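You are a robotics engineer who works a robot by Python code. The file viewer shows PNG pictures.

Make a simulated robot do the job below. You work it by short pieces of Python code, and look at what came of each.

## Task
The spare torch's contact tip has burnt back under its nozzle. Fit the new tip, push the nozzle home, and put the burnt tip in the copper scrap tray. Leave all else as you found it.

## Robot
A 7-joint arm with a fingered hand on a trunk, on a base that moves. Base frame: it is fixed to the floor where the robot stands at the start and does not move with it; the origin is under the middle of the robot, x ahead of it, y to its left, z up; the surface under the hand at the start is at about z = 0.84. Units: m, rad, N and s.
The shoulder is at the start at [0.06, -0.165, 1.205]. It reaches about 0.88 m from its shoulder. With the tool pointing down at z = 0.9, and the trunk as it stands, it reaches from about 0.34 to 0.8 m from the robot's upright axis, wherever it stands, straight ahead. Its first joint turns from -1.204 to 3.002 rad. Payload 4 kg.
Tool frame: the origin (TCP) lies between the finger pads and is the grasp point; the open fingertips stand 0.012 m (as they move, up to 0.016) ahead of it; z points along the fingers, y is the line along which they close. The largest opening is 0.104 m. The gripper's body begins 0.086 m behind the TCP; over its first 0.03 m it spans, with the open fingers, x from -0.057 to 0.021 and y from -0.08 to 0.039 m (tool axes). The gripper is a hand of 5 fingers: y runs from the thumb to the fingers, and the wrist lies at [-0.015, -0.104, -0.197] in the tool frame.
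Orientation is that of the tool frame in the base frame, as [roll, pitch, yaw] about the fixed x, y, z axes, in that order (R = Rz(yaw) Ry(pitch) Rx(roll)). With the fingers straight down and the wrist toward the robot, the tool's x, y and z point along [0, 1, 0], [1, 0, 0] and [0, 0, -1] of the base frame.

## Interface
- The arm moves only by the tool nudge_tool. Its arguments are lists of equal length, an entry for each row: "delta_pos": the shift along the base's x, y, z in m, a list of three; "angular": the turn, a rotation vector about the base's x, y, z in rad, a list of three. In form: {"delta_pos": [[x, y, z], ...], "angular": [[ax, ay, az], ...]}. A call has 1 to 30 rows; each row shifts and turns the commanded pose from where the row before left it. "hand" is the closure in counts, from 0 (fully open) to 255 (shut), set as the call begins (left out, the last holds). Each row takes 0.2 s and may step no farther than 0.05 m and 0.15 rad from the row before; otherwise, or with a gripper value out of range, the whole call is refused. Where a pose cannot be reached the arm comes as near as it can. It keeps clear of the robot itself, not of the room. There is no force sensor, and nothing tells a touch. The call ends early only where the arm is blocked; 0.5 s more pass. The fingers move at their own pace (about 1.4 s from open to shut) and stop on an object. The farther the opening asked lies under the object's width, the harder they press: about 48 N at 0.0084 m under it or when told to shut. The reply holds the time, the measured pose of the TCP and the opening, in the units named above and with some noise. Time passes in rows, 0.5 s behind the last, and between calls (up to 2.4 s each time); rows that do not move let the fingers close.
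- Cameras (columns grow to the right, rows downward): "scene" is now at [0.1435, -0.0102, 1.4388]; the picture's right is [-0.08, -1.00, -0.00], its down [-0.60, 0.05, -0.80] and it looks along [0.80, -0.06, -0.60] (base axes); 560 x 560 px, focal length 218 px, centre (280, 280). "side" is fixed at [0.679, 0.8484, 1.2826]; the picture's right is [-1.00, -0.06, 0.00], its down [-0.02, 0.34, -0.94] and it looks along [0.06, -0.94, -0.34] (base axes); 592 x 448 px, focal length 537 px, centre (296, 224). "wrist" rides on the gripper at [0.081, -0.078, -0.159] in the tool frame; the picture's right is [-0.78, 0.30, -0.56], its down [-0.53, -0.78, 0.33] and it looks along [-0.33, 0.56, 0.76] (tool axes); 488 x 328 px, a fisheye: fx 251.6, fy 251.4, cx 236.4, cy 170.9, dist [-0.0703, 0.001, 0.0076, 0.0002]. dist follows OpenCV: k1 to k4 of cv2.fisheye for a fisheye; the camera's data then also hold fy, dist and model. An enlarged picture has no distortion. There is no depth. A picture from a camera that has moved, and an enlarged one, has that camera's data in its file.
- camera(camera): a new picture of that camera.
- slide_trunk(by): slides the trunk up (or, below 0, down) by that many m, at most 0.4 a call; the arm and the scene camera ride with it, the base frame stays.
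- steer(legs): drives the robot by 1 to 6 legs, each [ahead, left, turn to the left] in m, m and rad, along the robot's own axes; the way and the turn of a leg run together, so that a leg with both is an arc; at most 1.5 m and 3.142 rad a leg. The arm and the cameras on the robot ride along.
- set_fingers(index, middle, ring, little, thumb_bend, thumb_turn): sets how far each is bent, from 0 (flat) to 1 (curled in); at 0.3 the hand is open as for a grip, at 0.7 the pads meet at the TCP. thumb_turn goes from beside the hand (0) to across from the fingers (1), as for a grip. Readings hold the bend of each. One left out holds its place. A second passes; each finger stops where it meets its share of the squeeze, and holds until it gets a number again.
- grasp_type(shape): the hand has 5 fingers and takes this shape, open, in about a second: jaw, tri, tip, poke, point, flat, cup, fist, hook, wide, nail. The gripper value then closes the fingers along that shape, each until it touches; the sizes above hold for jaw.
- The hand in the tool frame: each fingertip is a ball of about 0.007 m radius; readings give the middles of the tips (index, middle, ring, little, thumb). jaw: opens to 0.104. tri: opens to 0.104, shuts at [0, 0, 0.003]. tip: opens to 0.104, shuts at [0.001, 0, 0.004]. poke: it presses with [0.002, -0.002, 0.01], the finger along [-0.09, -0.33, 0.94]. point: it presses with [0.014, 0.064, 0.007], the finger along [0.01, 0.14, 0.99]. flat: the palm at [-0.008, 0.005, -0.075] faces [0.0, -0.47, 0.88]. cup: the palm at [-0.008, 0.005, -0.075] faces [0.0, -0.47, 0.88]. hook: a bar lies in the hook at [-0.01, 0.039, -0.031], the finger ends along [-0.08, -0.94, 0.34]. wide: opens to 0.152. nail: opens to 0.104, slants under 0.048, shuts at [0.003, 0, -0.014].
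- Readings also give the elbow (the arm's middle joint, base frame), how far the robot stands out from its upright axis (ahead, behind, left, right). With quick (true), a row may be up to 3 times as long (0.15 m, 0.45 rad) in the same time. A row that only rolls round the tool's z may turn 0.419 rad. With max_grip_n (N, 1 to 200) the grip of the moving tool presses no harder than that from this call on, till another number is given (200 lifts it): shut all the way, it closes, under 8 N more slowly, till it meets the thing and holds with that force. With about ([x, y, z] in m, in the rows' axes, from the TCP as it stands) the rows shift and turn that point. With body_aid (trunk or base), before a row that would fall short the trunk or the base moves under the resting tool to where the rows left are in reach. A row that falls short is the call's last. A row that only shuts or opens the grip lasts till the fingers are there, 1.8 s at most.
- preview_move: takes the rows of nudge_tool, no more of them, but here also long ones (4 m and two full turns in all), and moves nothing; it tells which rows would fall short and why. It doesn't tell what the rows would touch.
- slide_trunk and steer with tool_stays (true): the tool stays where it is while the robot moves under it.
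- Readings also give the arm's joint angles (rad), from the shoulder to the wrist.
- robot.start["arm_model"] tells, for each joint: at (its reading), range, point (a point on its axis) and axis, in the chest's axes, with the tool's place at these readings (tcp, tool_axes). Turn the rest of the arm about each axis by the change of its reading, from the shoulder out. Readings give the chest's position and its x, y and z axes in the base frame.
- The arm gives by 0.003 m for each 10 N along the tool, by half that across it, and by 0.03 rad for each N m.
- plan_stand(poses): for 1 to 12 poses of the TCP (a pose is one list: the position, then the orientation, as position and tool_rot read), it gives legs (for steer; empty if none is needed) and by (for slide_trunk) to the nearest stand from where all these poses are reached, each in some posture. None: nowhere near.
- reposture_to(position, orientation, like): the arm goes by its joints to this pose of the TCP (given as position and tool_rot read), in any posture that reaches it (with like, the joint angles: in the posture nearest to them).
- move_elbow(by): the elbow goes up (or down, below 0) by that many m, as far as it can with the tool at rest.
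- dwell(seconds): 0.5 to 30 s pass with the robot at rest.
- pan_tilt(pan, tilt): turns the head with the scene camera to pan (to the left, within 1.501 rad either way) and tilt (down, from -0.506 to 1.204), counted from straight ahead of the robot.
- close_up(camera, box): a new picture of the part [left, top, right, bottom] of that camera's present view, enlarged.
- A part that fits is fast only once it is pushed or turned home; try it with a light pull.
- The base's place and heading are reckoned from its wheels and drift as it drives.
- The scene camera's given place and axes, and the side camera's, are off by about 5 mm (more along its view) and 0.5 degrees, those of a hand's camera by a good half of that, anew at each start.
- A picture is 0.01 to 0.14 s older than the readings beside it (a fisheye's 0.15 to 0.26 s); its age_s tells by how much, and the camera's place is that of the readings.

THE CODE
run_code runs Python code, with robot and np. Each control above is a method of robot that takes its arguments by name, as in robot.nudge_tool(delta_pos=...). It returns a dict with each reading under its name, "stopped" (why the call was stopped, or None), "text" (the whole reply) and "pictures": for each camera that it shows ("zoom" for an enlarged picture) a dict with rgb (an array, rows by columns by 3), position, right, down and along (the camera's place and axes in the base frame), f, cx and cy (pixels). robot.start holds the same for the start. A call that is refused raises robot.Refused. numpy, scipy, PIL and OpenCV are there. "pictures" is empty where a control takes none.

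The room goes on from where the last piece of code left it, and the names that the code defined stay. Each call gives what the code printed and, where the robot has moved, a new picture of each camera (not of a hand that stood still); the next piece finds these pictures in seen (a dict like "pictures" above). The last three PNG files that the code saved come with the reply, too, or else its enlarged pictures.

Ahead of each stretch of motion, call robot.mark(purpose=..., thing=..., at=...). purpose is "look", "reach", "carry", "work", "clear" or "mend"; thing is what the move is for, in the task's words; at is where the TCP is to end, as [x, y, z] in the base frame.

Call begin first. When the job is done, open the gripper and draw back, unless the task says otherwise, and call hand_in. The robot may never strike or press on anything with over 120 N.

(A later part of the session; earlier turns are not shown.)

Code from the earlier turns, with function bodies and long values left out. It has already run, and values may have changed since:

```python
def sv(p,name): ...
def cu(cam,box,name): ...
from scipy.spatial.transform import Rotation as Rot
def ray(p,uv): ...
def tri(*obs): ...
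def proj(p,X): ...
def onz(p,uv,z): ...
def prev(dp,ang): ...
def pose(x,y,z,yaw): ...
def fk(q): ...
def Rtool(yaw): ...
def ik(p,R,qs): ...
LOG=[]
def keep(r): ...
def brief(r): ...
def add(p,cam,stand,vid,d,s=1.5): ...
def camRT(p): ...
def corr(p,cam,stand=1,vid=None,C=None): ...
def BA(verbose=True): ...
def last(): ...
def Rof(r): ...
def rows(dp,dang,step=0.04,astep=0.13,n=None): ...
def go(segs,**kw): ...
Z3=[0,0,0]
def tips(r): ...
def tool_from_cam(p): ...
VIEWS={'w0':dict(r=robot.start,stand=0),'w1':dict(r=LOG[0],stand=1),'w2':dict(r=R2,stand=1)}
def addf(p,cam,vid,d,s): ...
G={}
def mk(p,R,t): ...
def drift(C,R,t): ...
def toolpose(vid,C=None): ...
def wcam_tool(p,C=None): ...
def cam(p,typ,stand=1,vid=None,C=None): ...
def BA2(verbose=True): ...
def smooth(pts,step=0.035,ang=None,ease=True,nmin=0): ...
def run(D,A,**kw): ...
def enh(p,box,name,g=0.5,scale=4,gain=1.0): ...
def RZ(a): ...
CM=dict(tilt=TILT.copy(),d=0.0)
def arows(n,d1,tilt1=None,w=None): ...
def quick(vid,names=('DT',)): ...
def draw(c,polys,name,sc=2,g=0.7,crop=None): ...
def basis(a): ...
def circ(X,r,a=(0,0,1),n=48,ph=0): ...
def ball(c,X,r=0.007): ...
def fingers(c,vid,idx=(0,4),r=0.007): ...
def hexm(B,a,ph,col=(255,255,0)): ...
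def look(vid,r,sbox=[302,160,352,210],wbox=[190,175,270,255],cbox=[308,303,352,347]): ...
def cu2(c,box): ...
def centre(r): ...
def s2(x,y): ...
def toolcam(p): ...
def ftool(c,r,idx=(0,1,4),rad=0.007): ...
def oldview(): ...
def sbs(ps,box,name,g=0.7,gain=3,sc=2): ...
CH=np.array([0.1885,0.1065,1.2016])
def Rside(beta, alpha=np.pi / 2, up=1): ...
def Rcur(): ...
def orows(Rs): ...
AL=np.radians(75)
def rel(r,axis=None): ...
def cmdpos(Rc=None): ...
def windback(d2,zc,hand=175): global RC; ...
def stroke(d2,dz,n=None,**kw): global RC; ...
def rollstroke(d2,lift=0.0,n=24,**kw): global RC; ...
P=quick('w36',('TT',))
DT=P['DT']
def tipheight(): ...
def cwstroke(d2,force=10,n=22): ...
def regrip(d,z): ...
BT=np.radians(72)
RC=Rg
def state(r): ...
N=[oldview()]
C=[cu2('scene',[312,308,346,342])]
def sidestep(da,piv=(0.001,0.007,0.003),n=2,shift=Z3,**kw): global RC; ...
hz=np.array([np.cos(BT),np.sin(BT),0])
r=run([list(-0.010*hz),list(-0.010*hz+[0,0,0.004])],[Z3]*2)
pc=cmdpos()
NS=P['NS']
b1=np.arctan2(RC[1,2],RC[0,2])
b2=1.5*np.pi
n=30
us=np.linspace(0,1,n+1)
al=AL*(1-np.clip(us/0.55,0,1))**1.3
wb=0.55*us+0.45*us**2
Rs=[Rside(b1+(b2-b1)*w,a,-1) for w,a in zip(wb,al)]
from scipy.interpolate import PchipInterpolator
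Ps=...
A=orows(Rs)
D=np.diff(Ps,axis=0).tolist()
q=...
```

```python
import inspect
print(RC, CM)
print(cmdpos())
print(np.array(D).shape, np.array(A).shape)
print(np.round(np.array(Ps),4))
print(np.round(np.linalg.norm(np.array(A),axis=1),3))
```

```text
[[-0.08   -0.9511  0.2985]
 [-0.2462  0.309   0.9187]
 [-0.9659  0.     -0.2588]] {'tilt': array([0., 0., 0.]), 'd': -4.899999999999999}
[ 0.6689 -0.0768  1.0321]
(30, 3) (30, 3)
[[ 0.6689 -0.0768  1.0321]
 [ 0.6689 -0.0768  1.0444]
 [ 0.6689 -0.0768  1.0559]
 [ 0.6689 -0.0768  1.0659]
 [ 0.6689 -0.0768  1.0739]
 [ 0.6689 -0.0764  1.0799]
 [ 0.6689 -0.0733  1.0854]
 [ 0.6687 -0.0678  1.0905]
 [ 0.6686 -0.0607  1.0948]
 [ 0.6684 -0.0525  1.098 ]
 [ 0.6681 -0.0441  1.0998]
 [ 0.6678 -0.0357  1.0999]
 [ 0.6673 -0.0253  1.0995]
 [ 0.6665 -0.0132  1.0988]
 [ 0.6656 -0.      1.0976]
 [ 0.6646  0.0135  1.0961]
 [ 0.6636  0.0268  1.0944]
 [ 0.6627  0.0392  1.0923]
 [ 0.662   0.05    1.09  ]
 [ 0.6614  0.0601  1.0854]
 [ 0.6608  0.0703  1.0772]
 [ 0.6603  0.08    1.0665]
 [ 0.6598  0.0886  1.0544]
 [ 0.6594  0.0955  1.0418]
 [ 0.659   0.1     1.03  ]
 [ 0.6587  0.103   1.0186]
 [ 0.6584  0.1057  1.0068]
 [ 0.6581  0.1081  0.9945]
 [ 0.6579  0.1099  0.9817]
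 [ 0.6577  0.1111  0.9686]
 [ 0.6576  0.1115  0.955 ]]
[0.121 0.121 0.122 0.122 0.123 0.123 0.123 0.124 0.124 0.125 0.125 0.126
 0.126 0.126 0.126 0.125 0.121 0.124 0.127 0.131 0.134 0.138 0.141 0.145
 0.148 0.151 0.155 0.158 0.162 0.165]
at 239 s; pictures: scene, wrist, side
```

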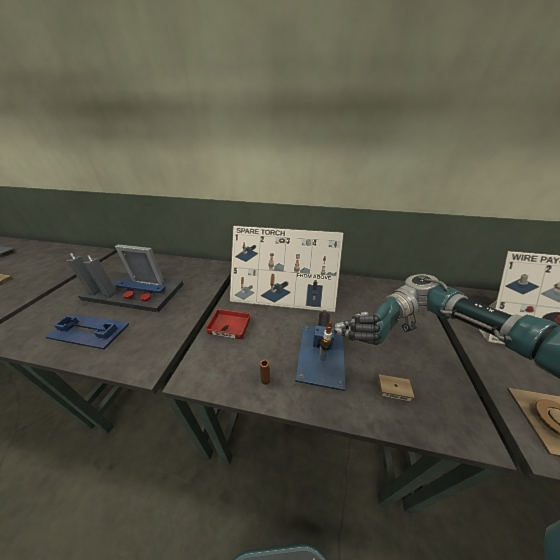

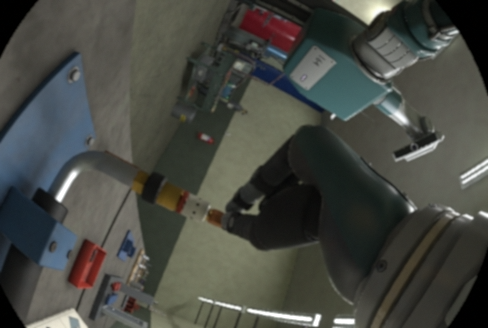

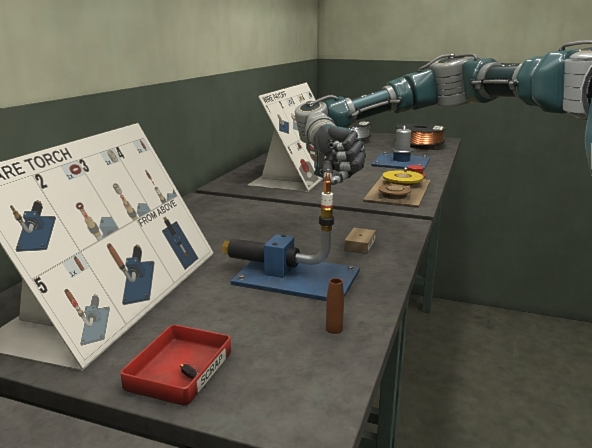

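```python
from scipy.spatial.transform import Slerp
Rs0=np.array(Rs);Ps0=np.array(Ps)
s=np.r_[0,np.cumsum(np.linalg.norm(np.array(A),axis=1))]
sl=Slerp(s,Rot.from_matrix(Rs0))
sn=np.linspace(0,s[-1],31)
Rs1=sl(sn).as_matrix();Ps1=np.array([np.interp(sn,s,Ps0[:,k]) for k in range(3)]).T
D=np.diff(Ps1,axis=0).tolist();A=orows(Rs1)
print(np.round(np.linalg.norm(A,axis=1).max(),3),np.round(np.linalg.norm(D,axis=1).max(),3))
lo=np.array([-0.058,-0.068,-0.129]);hi=np.array([0.024,0.074,0.012])
def boxd(R,p,X):
    v=(X-p)@R;return np.linalg.norm(np.maximum(np.maximum(lo-v,v-hi),0),axis=1).min()
T=np.array([[DT[0],DT[1],z] for z in np.linspace(0.96,1.052,20)]);N=np.array([[NS[0],NS[1],z] for z in np.linspace(0.84,0.925,20)])
print([round(boxd(R,p,T),3) for R,p in zip(Rs1,Ps1)])
print([round(boxd(R,p,N),3) for R,p in zip(Rs1,Ps1)])
print(np.round(Rs1[-1],3))
print(prev(D,A))
```

```text
0.133 0.014
[np.float64(0.006), np.float64(0.008), np.float64(0.012), np.float64(0.017), np.float64(0.021), np.float64(0.024), np.float64(0.026), np.float64(0.026), np.float64(0.027), np.float64(0.028), np.float64(0.029), np.float64(0.031), np.float64(0.033), np.float64(0.036), np.float64(0.037), np.float64(0.036), np.float64(0.035), np.float64(0.038), np.float64(0.046), np.float64(0.054), np.float64(0.062), np.float64(0.066), np.float64(0.065), np.float64(0.063), np.float64(0.063), np.float64(0.068), np.float64(0.075), np.float64(0.085), np.float64(0.095), np.float64(0.103), np.float64(0.107)]
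[np.float64(0.189), np.float64(0.201), np.float64(0.213), np.float64(0.223), np.float64(0.229), np.float64(0.231), np.float64(0.229), np.float64(0.223), np.float64(0.215), np.float64(0.206), np.float64(0.196), np.float64(0.186), np.float64(0.177), np.float64(0.169), np.float64(0.163), np.float64(0.158), np.float64(0.155), np.float64(0.152), np.float64(0.146), np.float64(0.137), np.float64(0.126), np.float64(0.115), np.float64(0.103), np.float64(0.092), np.float64(0.082), np.float64(0.072), np.float64(0.061), np.float64(0.05), np.float64(0.04), np.float64(0.029), np.float64(0.018)]
[[ 0.  1.  0.]
 [ 1. -0.  0.]
 [ 0.  0. -1.]]
every row is in reach
fingertips at the last pose, as now bent (base frame): [[0.661, 0.115, 0.951], [0.655, 0.103, 1.003], [0.651, 0.087, 1.011], [0.65, 0.075, 1.017], [0.654, 0.112, 0.952]]
at 239 s; pictures: scene, wrist, side
```

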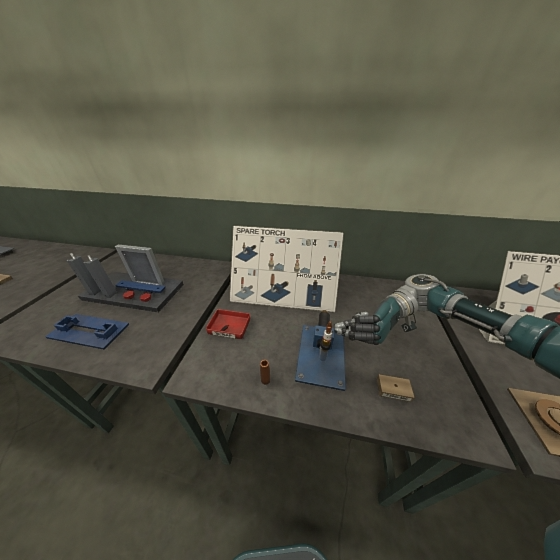

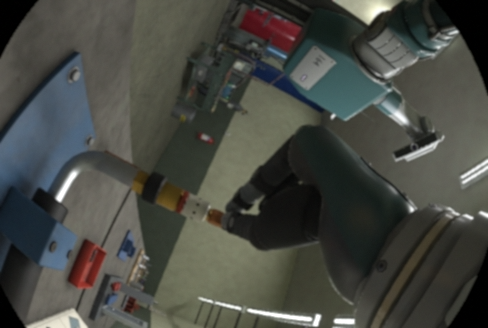

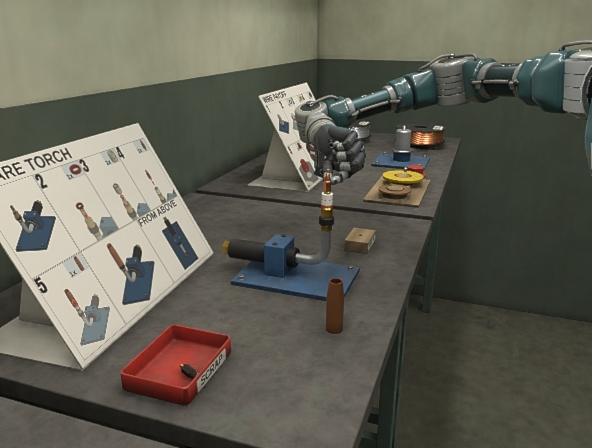

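```python
robot.mark(purpose='reach',thing='nozzle',at=[float(NS[0]-0.001),float(NS[1]),0.882])
r=run(D,A,hand=110)
if not r['stopped']:
    RC=Rs1[-1];CM['d']=0.0;CM['tilt']=np.zeros(3)
    r=keep(robot.grasp_type(shape='tri'));brief(r)
    print(cmdpos())
    z1=cu('side',[283,215,403,345],'a.png')
    z2=cu('scene',[235,315,315,395],'b.png')
```

```text
stopped None
time_s 245.5
position [0.6571, 0.1111, 0.9562]
tool_rot [-3.138, 0.002, 1.569]
width 0.0579
bend [0.47, 0.93, 0.95, 0.96, 0.49, 1.0]
fingertips [[-0.0004, 0.0357, 0.004], [-0.0085, -0.0032, -0.047], [-0.0247, -0.0074, -0.0562], [-0.0358, -0.008, -0.0612], [0.0001, -0.0378, 0.0027]]
joint angles [2.023, 0.37, -2.222, 2.164, -2.176, 1.119, -1.143]
stopped None
time_s 246.4
position [0.6572, 0.1106, 0.9565]
tool_rot [-3.136, -0.001, 1.569]
width 0.1021
bend [0.3, 0.33, 0.95, 0.96, 0.33, 0.98]
fingertips [[0.0088, 0.059, 0.0025], [-0.0085, 0.055, 0.0036], [-0.0247, -0.0074, -0.0562], [-0.0358, -0.008, -0.0612], [-0.0001, -0.0602, 0.0024]]
joint angles [2.023, 0.374, -2.222, 2.164, -2.175, 1.115, -1.145]
[0.6579 0.1119 0.9548]
a.png {'position': array([0.679 , 0.8484, 1.2826]), 'right': array([-0.998 , -0.0626,  0.    ]), 'down': array([-0.0214,  0.3411, -0.9398]), 'along': array([ 0.0588, -0.938 , -0.3418]), 'f': 1849.6, 'cx': 134.0, 'cy': 31.0, 'age_s': 0.093, 'rgb': (448, 592, 3)}
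b.png {'position': array([0.3295, 0.0996, 1.4403]), 'right': array([-0.0766, -0.9971, -0.0014]), 'down': array([-0.5986,  0.0471, -0.7997]), 'along': array([ 0.7974, -0.0604, -0.6004]), 'f': 1527.6, 'cx': 315.0, 'cy': -245.0, 'age_s': 0.101, 'rgb': (560, 560, 3)}
at 246 s; pictures: scene, wrist, side, a.png, b.png
```

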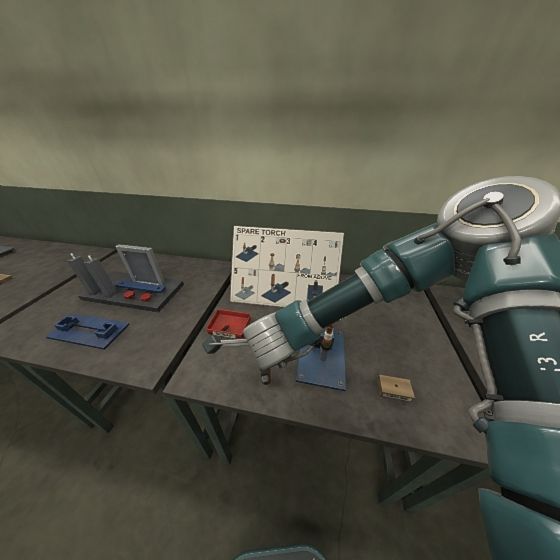

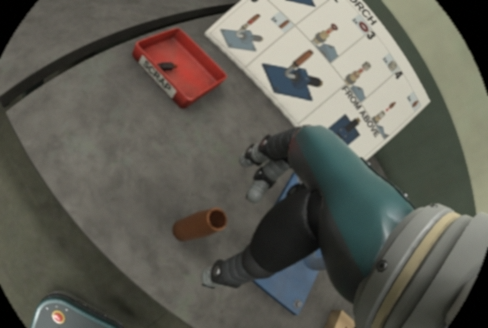

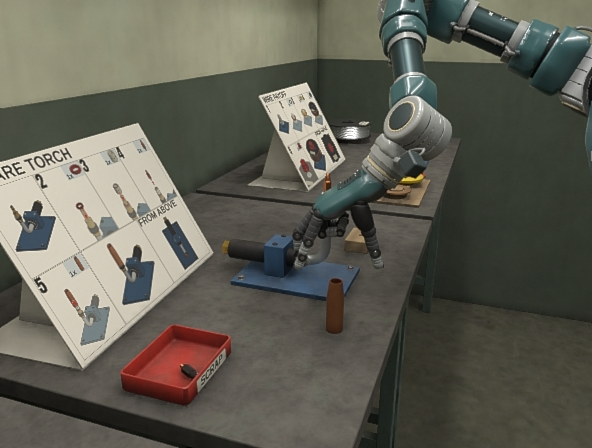

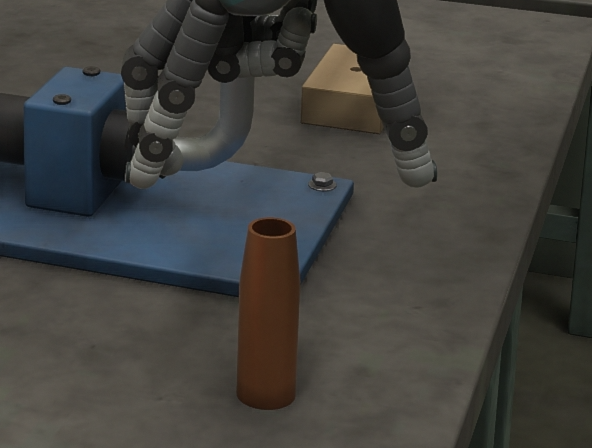

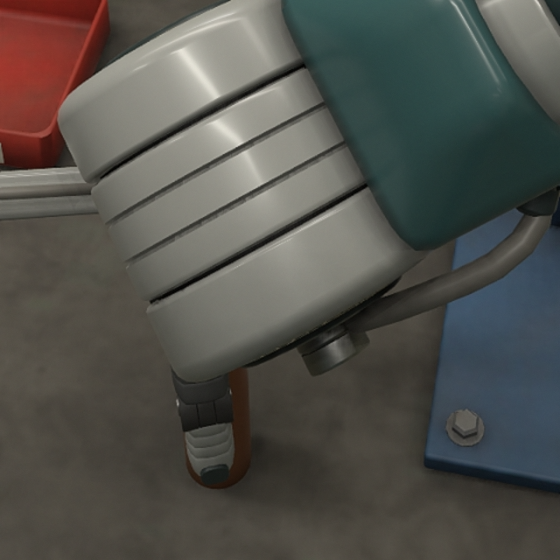

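```python
vid='n0';VIEWS[vid]=dict(r=last(),stand=1);G['views'][vid]=np.zeros(6)
zw=cu2('wrist',[160,180,250,270]);sv(zw,'a.png')
cw=cam(zw,'wrist',1,vid);cs=cam(z1,'side')
for z in [0.9247,0.8415]:
    print(proj(cw,[NS[0],NS[1],z]),proj(cs,[NS[0],NS[1],z]))
print(zw['rgb'].shape)
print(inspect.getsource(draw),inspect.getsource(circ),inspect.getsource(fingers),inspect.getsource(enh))
# earlier tri grips on the nozzle
for i,r in enumerate(LOG[:25]):
    print(i,r.get('time_s'),r.get('position'),r.get('tool_rot'),r.get('width'),[r['fingertips'][k] for k in (0,1,4)] if r.get('fingertips') else None)
```

```text
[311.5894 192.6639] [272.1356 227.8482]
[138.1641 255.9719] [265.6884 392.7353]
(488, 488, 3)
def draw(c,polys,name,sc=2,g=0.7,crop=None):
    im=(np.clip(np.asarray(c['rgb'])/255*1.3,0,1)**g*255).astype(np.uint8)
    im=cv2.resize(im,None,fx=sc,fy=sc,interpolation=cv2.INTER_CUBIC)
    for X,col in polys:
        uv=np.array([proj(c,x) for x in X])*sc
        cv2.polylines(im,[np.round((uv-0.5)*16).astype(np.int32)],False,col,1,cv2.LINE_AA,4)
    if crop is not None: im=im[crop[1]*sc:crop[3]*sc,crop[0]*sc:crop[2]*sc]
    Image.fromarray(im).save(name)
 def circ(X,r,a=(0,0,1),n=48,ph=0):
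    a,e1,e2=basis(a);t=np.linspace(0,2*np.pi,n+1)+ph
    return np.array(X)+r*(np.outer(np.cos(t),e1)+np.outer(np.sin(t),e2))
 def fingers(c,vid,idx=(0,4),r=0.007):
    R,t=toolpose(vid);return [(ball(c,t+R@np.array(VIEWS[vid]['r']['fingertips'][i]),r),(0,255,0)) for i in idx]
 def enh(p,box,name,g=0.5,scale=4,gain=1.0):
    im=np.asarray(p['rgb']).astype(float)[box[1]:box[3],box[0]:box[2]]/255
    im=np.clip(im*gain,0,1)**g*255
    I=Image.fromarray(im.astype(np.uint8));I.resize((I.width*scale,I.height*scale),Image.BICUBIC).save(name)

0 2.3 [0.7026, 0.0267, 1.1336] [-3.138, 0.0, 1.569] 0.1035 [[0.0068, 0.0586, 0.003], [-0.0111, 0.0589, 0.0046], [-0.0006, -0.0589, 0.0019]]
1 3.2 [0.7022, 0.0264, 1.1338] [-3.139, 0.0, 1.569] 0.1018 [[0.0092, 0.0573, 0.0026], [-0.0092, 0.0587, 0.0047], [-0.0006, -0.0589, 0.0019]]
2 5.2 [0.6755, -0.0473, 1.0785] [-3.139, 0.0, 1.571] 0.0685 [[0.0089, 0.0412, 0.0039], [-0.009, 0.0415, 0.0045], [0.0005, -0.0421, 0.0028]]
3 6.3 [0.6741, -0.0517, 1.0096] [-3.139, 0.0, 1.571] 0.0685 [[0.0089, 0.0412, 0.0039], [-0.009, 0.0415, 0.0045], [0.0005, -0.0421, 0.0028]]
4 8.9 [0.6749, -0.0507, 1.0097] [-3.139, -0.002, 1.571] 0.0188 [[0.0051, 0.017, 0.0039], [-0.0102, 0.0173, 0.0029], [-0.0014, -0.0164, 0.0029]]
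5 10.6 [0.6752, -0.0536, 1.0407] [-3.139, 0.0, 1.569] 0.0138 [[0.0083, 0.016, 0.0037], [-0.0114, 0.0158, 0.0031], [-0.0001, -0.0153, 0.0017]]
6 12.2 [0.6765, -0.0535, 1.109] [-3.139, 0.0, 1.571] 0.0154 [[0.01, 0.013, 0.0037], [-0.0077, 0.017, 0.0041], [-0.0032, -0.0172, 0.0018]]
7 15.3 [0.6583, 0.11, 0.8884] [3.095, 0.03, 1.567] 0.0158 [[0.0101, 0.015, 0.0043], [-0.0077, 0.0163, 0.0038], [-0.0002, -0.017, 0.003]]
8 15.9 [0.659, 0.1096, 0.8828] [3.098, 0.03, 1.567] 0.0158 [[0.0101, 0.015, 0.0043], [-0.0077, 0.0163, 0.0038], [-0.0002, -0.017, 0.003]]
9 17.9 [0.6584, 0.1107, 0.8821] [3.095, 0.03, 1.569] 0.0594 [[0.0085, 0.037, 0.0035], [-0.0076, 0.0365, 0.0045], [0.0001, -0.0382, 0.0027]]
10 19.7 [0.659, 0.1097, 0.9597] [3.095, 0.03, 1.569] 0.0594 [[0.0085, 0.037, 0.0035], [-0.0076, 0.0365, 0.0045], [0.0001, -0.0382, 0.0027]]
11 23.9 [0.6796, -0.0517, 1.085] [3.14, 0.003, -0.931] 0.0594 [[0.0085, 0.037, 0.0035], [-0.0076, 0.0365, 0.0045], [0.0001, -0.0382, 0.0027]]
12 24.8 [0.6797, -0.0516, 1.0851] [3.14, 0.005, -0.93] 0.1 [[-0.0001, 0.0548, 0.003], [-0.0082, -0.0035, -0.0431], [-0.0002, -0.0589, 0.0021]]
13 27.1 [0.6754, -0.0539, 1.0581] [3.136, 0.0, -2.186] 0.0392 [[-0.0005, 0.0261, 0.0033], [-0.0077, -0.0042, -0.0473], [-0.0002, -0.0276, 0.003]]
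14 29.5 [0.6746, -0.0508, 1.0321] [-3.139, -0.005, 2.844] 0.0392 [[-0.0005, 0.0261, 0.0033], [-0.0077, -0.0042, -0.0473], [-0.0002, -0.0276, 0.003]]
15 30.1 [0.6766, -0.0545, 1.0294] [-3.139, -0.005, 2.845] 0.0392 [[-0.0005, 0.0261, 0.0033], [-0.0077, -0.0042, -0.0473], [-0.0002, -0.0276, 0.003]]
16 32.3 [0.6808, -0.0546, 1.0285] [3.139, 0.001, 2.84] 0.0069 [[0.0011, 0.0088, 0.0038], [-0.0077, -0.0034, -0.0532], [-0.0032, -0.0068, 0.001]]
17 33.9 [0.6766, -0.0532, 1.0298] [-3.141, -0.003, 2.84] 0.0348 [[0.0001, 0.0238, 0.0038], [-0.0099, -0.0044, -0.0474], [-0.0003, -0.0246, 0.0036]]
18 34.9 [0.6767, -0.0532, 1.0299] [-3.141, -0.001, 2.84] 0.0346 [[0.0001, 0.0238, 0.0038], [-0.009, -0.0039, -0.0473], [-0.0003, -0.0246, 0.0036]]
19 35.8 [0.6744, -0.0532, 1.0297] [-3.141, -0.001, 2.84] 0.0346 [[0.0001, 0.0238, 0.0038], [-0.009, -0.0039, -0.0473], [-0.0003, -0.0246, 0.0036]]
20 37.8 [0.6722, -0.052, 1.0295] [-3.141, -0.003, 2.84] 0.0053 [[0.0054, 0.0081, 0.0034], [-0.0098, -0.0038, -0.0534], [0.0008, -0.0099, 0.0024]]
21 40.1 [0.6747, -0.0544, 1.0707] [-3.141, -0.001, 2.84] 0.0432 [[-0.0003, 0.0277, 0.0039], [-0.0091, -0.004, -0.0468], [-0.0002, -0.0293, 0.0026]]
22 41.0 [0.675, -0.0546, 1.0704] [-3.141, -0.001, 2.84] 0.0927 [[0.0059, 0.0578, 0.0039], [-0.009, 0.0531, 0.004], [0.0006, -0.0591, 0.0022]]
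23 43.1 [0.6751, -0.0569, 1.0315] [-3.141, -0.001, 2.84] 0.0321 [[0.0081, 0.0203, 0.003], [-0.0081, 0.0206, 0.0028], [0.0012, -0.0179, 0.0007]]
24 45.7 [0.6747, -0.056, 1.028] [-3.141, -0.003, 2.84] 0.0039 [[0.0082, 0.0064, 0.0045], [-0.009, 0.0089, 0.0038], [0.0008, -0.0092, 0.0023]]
at 246 s; pictures: a.png
```

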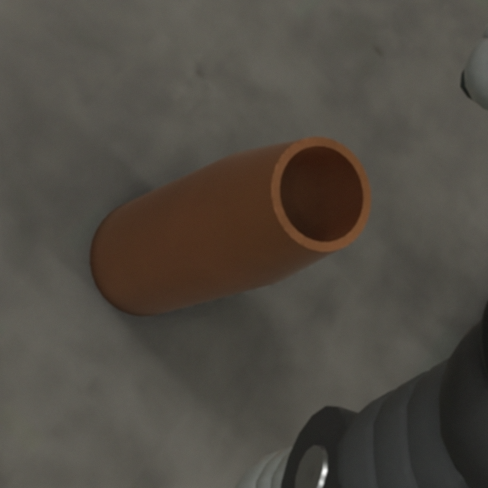

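```python
X,e=tri((cw,(321,195)),(cs,(272,227.5)));print(X,e, NS)
draw(cw,[(circ(X,0.0095),(0,255,0)),(circ([X[0],X[1],X[2]-0.085],0.0132),(0,255,0))]+fingers(cw,vid,(0,1,4)),'a.png')
draw(cs,[(circ(X,0.0095),(0,255,0)),(circ([X[0],X[1],X[2]-0.085],0.0132),(0,255,0))]+fingers(cs,vid,(0,1,4)),'b.png')
```

```text
[0.659  0.1095 0.9241] [0.0004, 0.0004] [0.6586 0.1115 0.9247]
at 246 s; pictures: a.png, b.png
```

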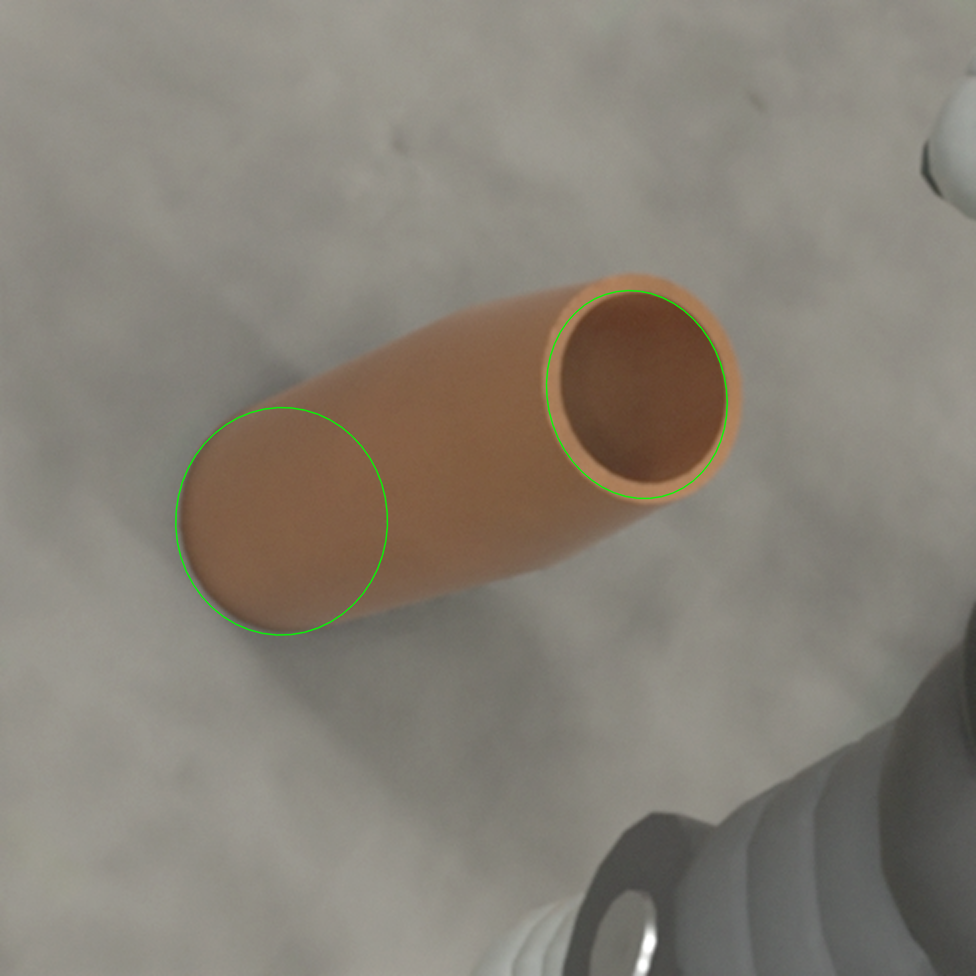

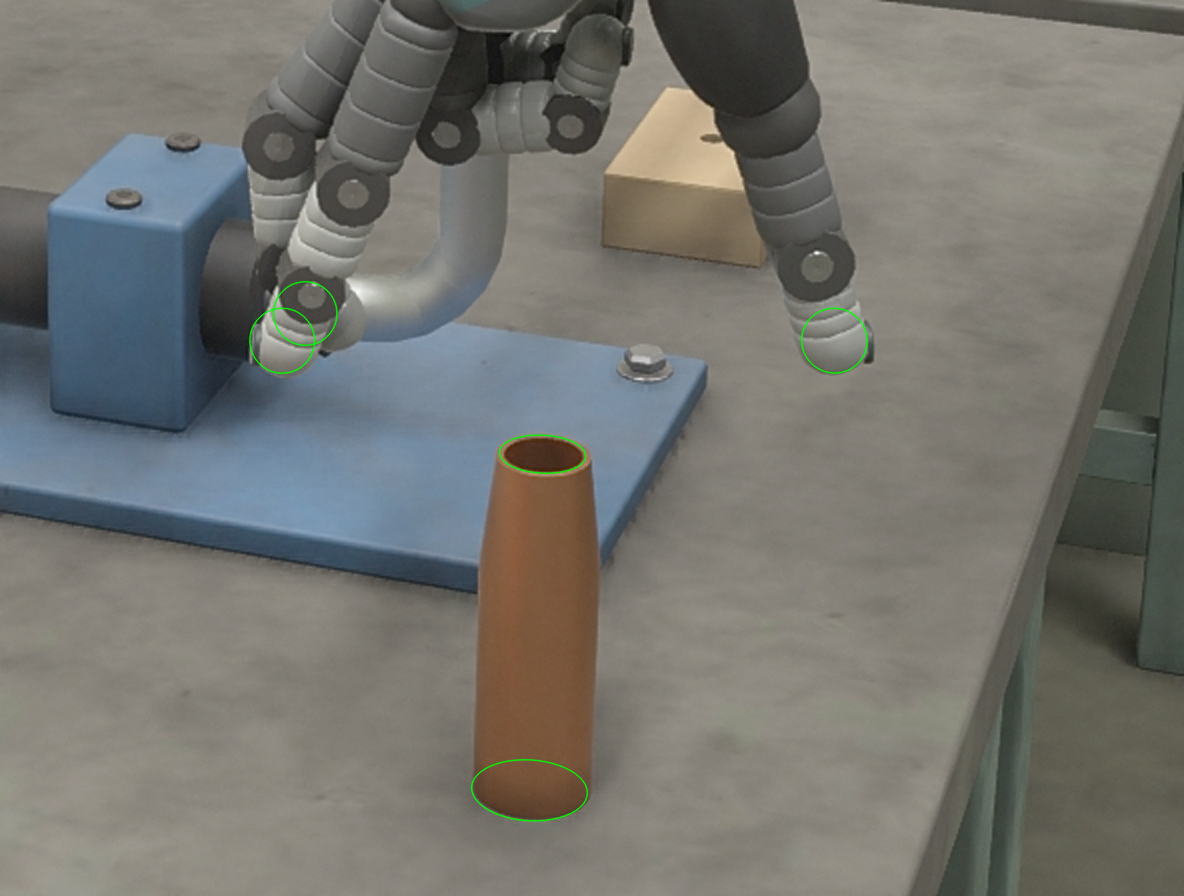

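```python
p0=cmdpos();tgt=np.array([0.6585,0.1102,0.885])
D,A=smooth([p0,[tgt[0],tgt[1],0.93],tgt],step=0.02,nmin=6)
r=run(D+[Z3],A+[Z3],hand=140)
print(centre(r))
z1=cu('side',[283,235,393,345],'a.png')
zw=cu('wrist',[170,160,290,280],'b.png')
```

```text
stopped None
time_s 248.6
position [0.6578, 0.1098, 0.8864]
tool_rot [-3.136, -0.001, 1.569]
width 0.0451
bend [0.52, 0.52, 0.95, 0.96, 0.53, 1.0]
fingertips [[0.0087, 0.0312, 0.004], [-0.0078, 0.0292, 0.0036], [-0.0256, -0.007, -0.055], [-0.036, -0.0081, -0.0614], [-0.0005, -0.0304, 0.0031]]
joint angles [1.815, 0.363, -2.253, 2.103, -2.381, 1.15, -1.08]
(array([0.0041, 0.0004, 0.0036]), np.float64(0.031141636459762072))
a.png {'position': array([0.679 , 0.8484, 1.2826]), 'right': array([-0.998 , -0.0626,  0.    ]), 'down': array([-0.0214,  0.3411, -0.9398]), 'along': array([ 0.0588, -0.938 , -0.3418]), 'f': 2185.9, 'cx': 124.9, 'cy': -44.8, 'age_s': 0.082, 'rgb': (448, 592, 3)}
b.png {'position': array([0.5791, 0.1895, 1.0466]), 'right': array([ 0.2984, -0.7766,  0.5549]), 'down': array([-0.7791, -0.534 , -0.3283]), 'along': array([ 0.5513, -0.3344, -0.7644]), 'f': 917.8, 'cx': 271.2, 'cy': 41.1, 'age_s': 0.225, 'rgb': (488, 488, 3)}
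at 249 s; pictures: scene, wrist, side, a.png, b.png
```

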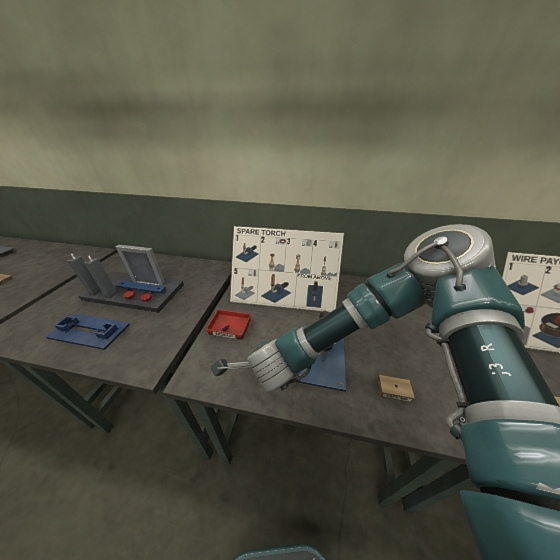

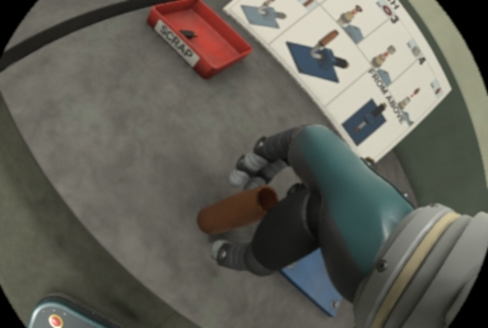

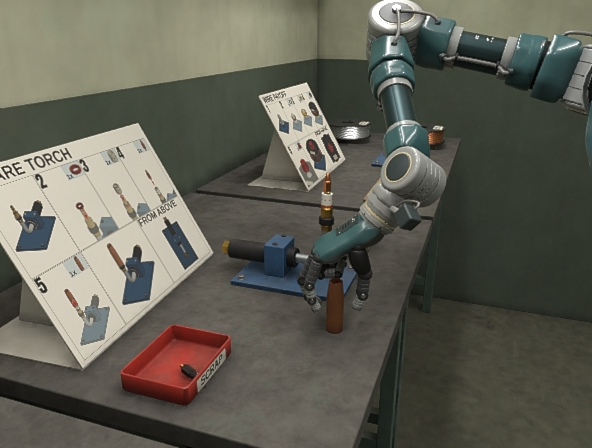

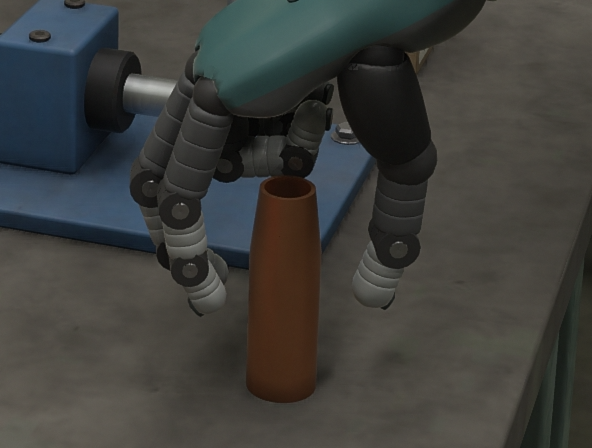

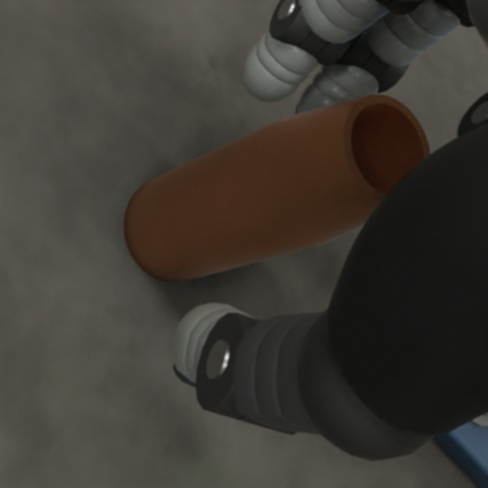

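```python
r=run([Z3],[Z3],hand=255,max_grip_n=7)
print(centre(r))
z1=cu('side',[283,235,393,345],'a.png')
zw=cu('wrist',[170,160,290,280],'b.png')
```

```text
stopped None
time_s 250.2
position [0.6577, 0.1098, 0.8861]
tool_rot [-3.136, -0.001, 1.569]
width 0.0202
bend [0.62, 0.63, 0.97, 0.97, 0.62, 1.0]
fingertips [[0.0093, 0.0164, 0.0035], [-0.0081, 0.0168, 0.0038], [-0.0249, -0.0071, -0.0575], [-0.0354, -0.0079, -0.0629], [-0.0001, -0.0194, 0.0032]]
joint angles [1.815, 0.363, -2.253, 2.103, -2.382, 1.15, -1.08]
(array([ 0.0002, -0.0003,  0.0035]), np.float64(0.01905510385633088))
a.png {'position': array([0.679 , 0.8484, 1.2826]), 'right': array([-0.998 , -0.0626,  0.    ]), 'down': array([-0.0214,  0.3411, -0.9398]), 'along': array([ 0.0588, -0.938 , -0.3418]), 'f': 2185.9, 'cx': 124.9, 'cy': -44.8, 'age_s': 0.092, 'rgb': (448, 592, 3)}
b.png {'position': array([0.579 , 0.1895, 1.0463]), 'right': array([ 0.2986, -0.7766,  0.5548]), 'down': array([-0.7793, -0.534 , -0.328 ]), 'along': array([ 0.551 , -0.3344, -0.7646]), 'f': 917.8, 'cx': 271.2, 'cy': 41.1, 'age_s': 0.235, 'rgb': (488, 488, 3)}
at 250 s; pictures: scene, wrist, side, a.png, b.png
```

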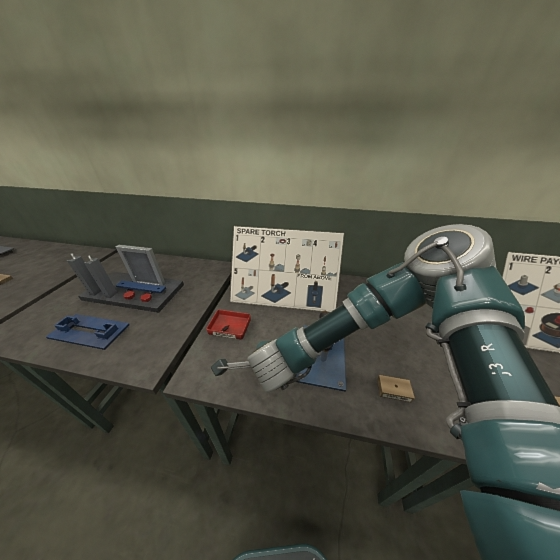

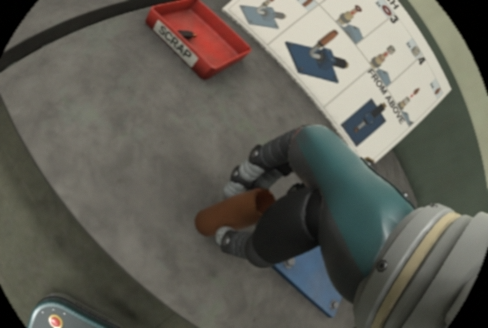

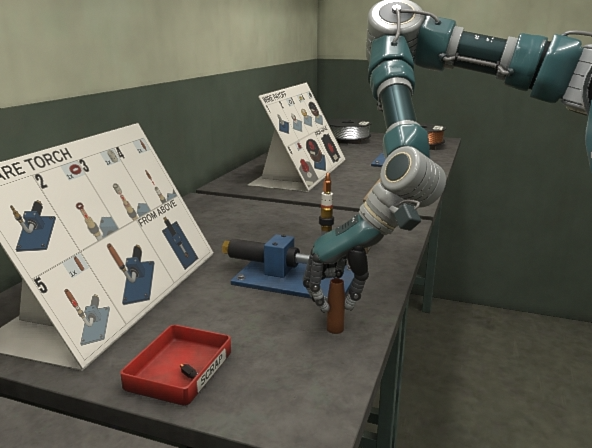

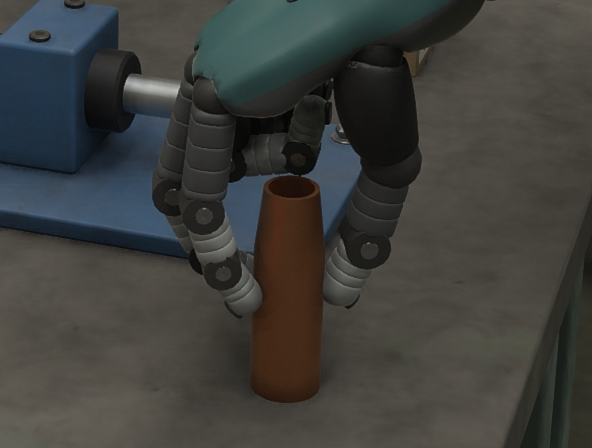

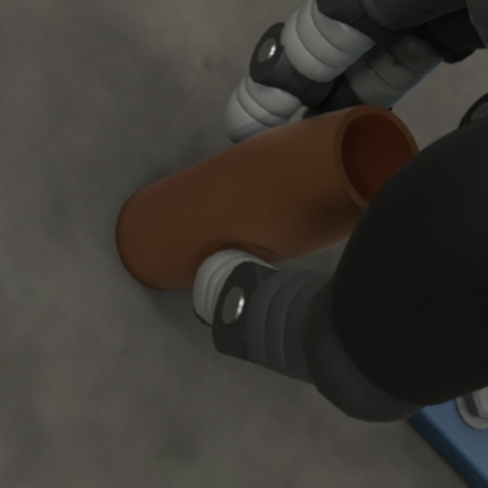

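```python
p0=cmdpos();tgt=np.array([DT[0]+0.0003,DT[1],1.106])
robot.mark(purpose='carry',thing='nozzle',at=[float(DT[0]),float(DT[1]),1.014])
D,A=smooth([p0,[p0[0],p0[1],0.93],[0.661,0.095,1.02],[0.666,0.05,1.095],[0.672,-0.01,1.116],[0.6755,-0.045,1.112],tgt],step=0.028)
print(len(D),prev(D,A))
r=run([Z3]+D+[Z3,Z3],[Z3]+A+[Z3,Z3],hand=255,max_grip_n=28)
print(centre(r))
vid='n1';G['views'][vid]=np.zeros(6)
zs,zw,zc=look(vid,r,sbox=[280,100,390,230],wbox=[160,160,290,290],cbox=[295,270,375,350])
sv(zs,'a.png');sv(zw,'b.png');sv(zc,'c.png')
```

```text
16 every row is in reach
fingertips at the last pose, as now bent (base frame): [[0.693, -0.045, 1.102], [0.693, -0.062, 1.102], [0.669, -0.079, 1.164], [0.668, -0.09, 1.169], [0.657, -0.054, 1.103]]
stopped None
time_s 254.2
position [0.6768, -0.0516, 1.104]
tool_rot [-3.136, -0.001, 1.569]
width 0.0161
bend [0.62, 0.64, 1.0, 1.0, 0.63, 1.0]
fingertips [[0.0093, 0.0164, 0.0035], [-0.0082, 0.0156, 0.004], [-0.0251, -0.0037, -0.0666], [-0.0368, -0.0062, -0.0706], [0.0022, -0.0158, 0.0029]]
joint angles [2.36, 0.981, -2.155, 2.187, -1.782, 1.15, -1.916]
(array([0.0012, 0.0013, 0.0035]), np.float64(0.017126336710145143))
at 254 s; pictures: scene, wrist, side, a.png, b.png, c.png
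```

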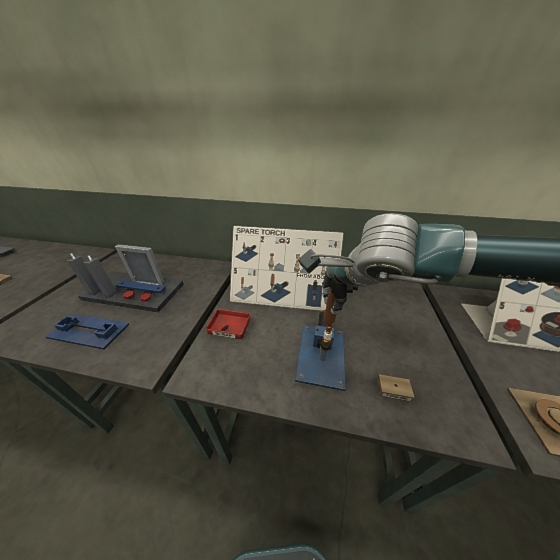

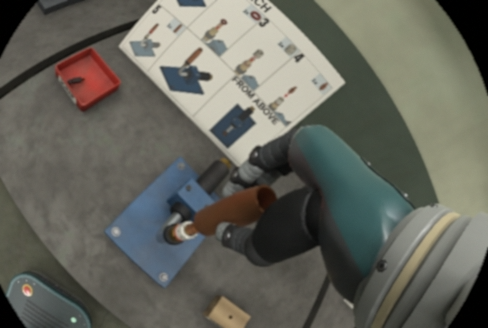

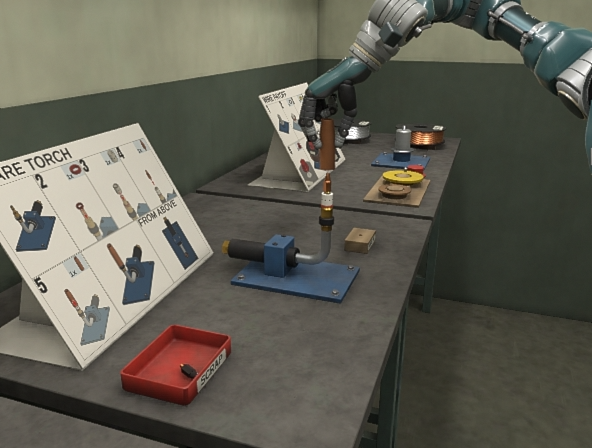

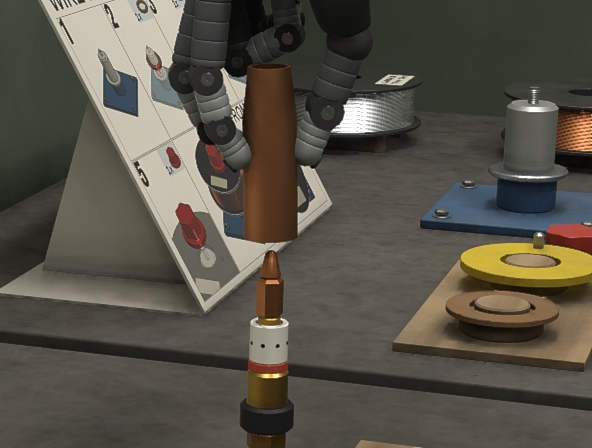

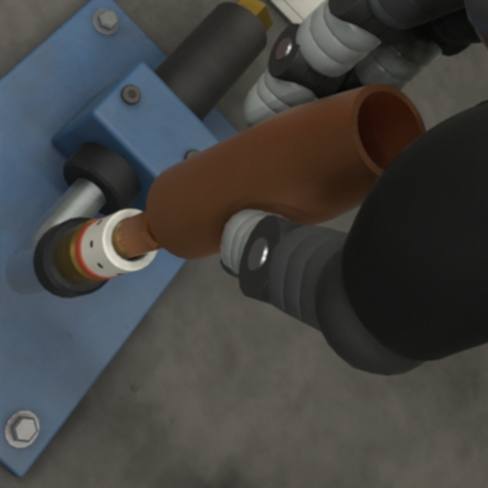

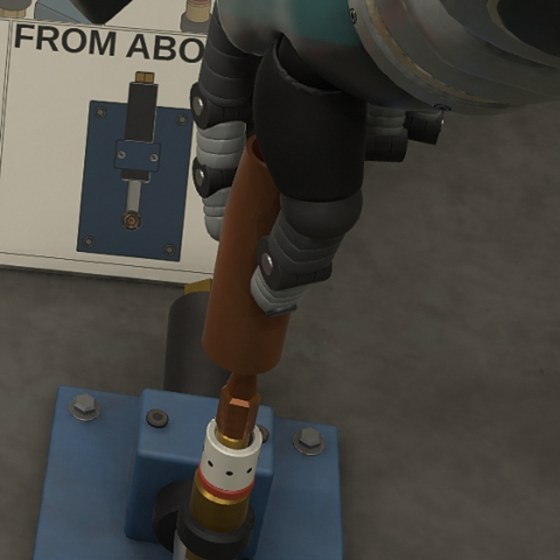

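```python
zs=cu2('side',[290,112,365,232]);zc=cu2('scene',[303,288,357,352]);zw=cu2('wrist',[160,170,280,260])
cs=cam(zs,'side');cc=cam(zc,'scene');cw=cam(zw,'wrist',1,vid)
print(zs['rgb'].shape,zc['rgb'].shape,zw['rgb'].shape)
def torchp(): return [(circ([DT[0],DT[1],1.0127],0.00975),(0,255,0)),(circ([DT[0],DT[1],0.991],0.00975),(0,255,0)),(circ([DT[0],DT[1],0.9695],0.0132),(0,255,0))]
def nozp(B,a):
    a=np.array(a,float);a/=np.linalg.norm(a);B=np.array(B)
    return [(circ(B,0.0132,a),(0,255,255)),(circ(B+0.057*a,0.0132,a),(0,255,255)),(circ(B+0.085*a,0.0105,a),(0,255,255))]
B0=np.array([0.6765,-0.0515,1.059])
for c,n in [(cs,'a.png'),(cc,'b.png'),(cw,'c.png')]: draw(c,torchp()+nozp(B0,[0,0,1]),n)
```

```text
(448, 592, 3) (560, 560, 3) (488, 488, 3)
at 254 s; pictures: a.png, b.png, c.png
```

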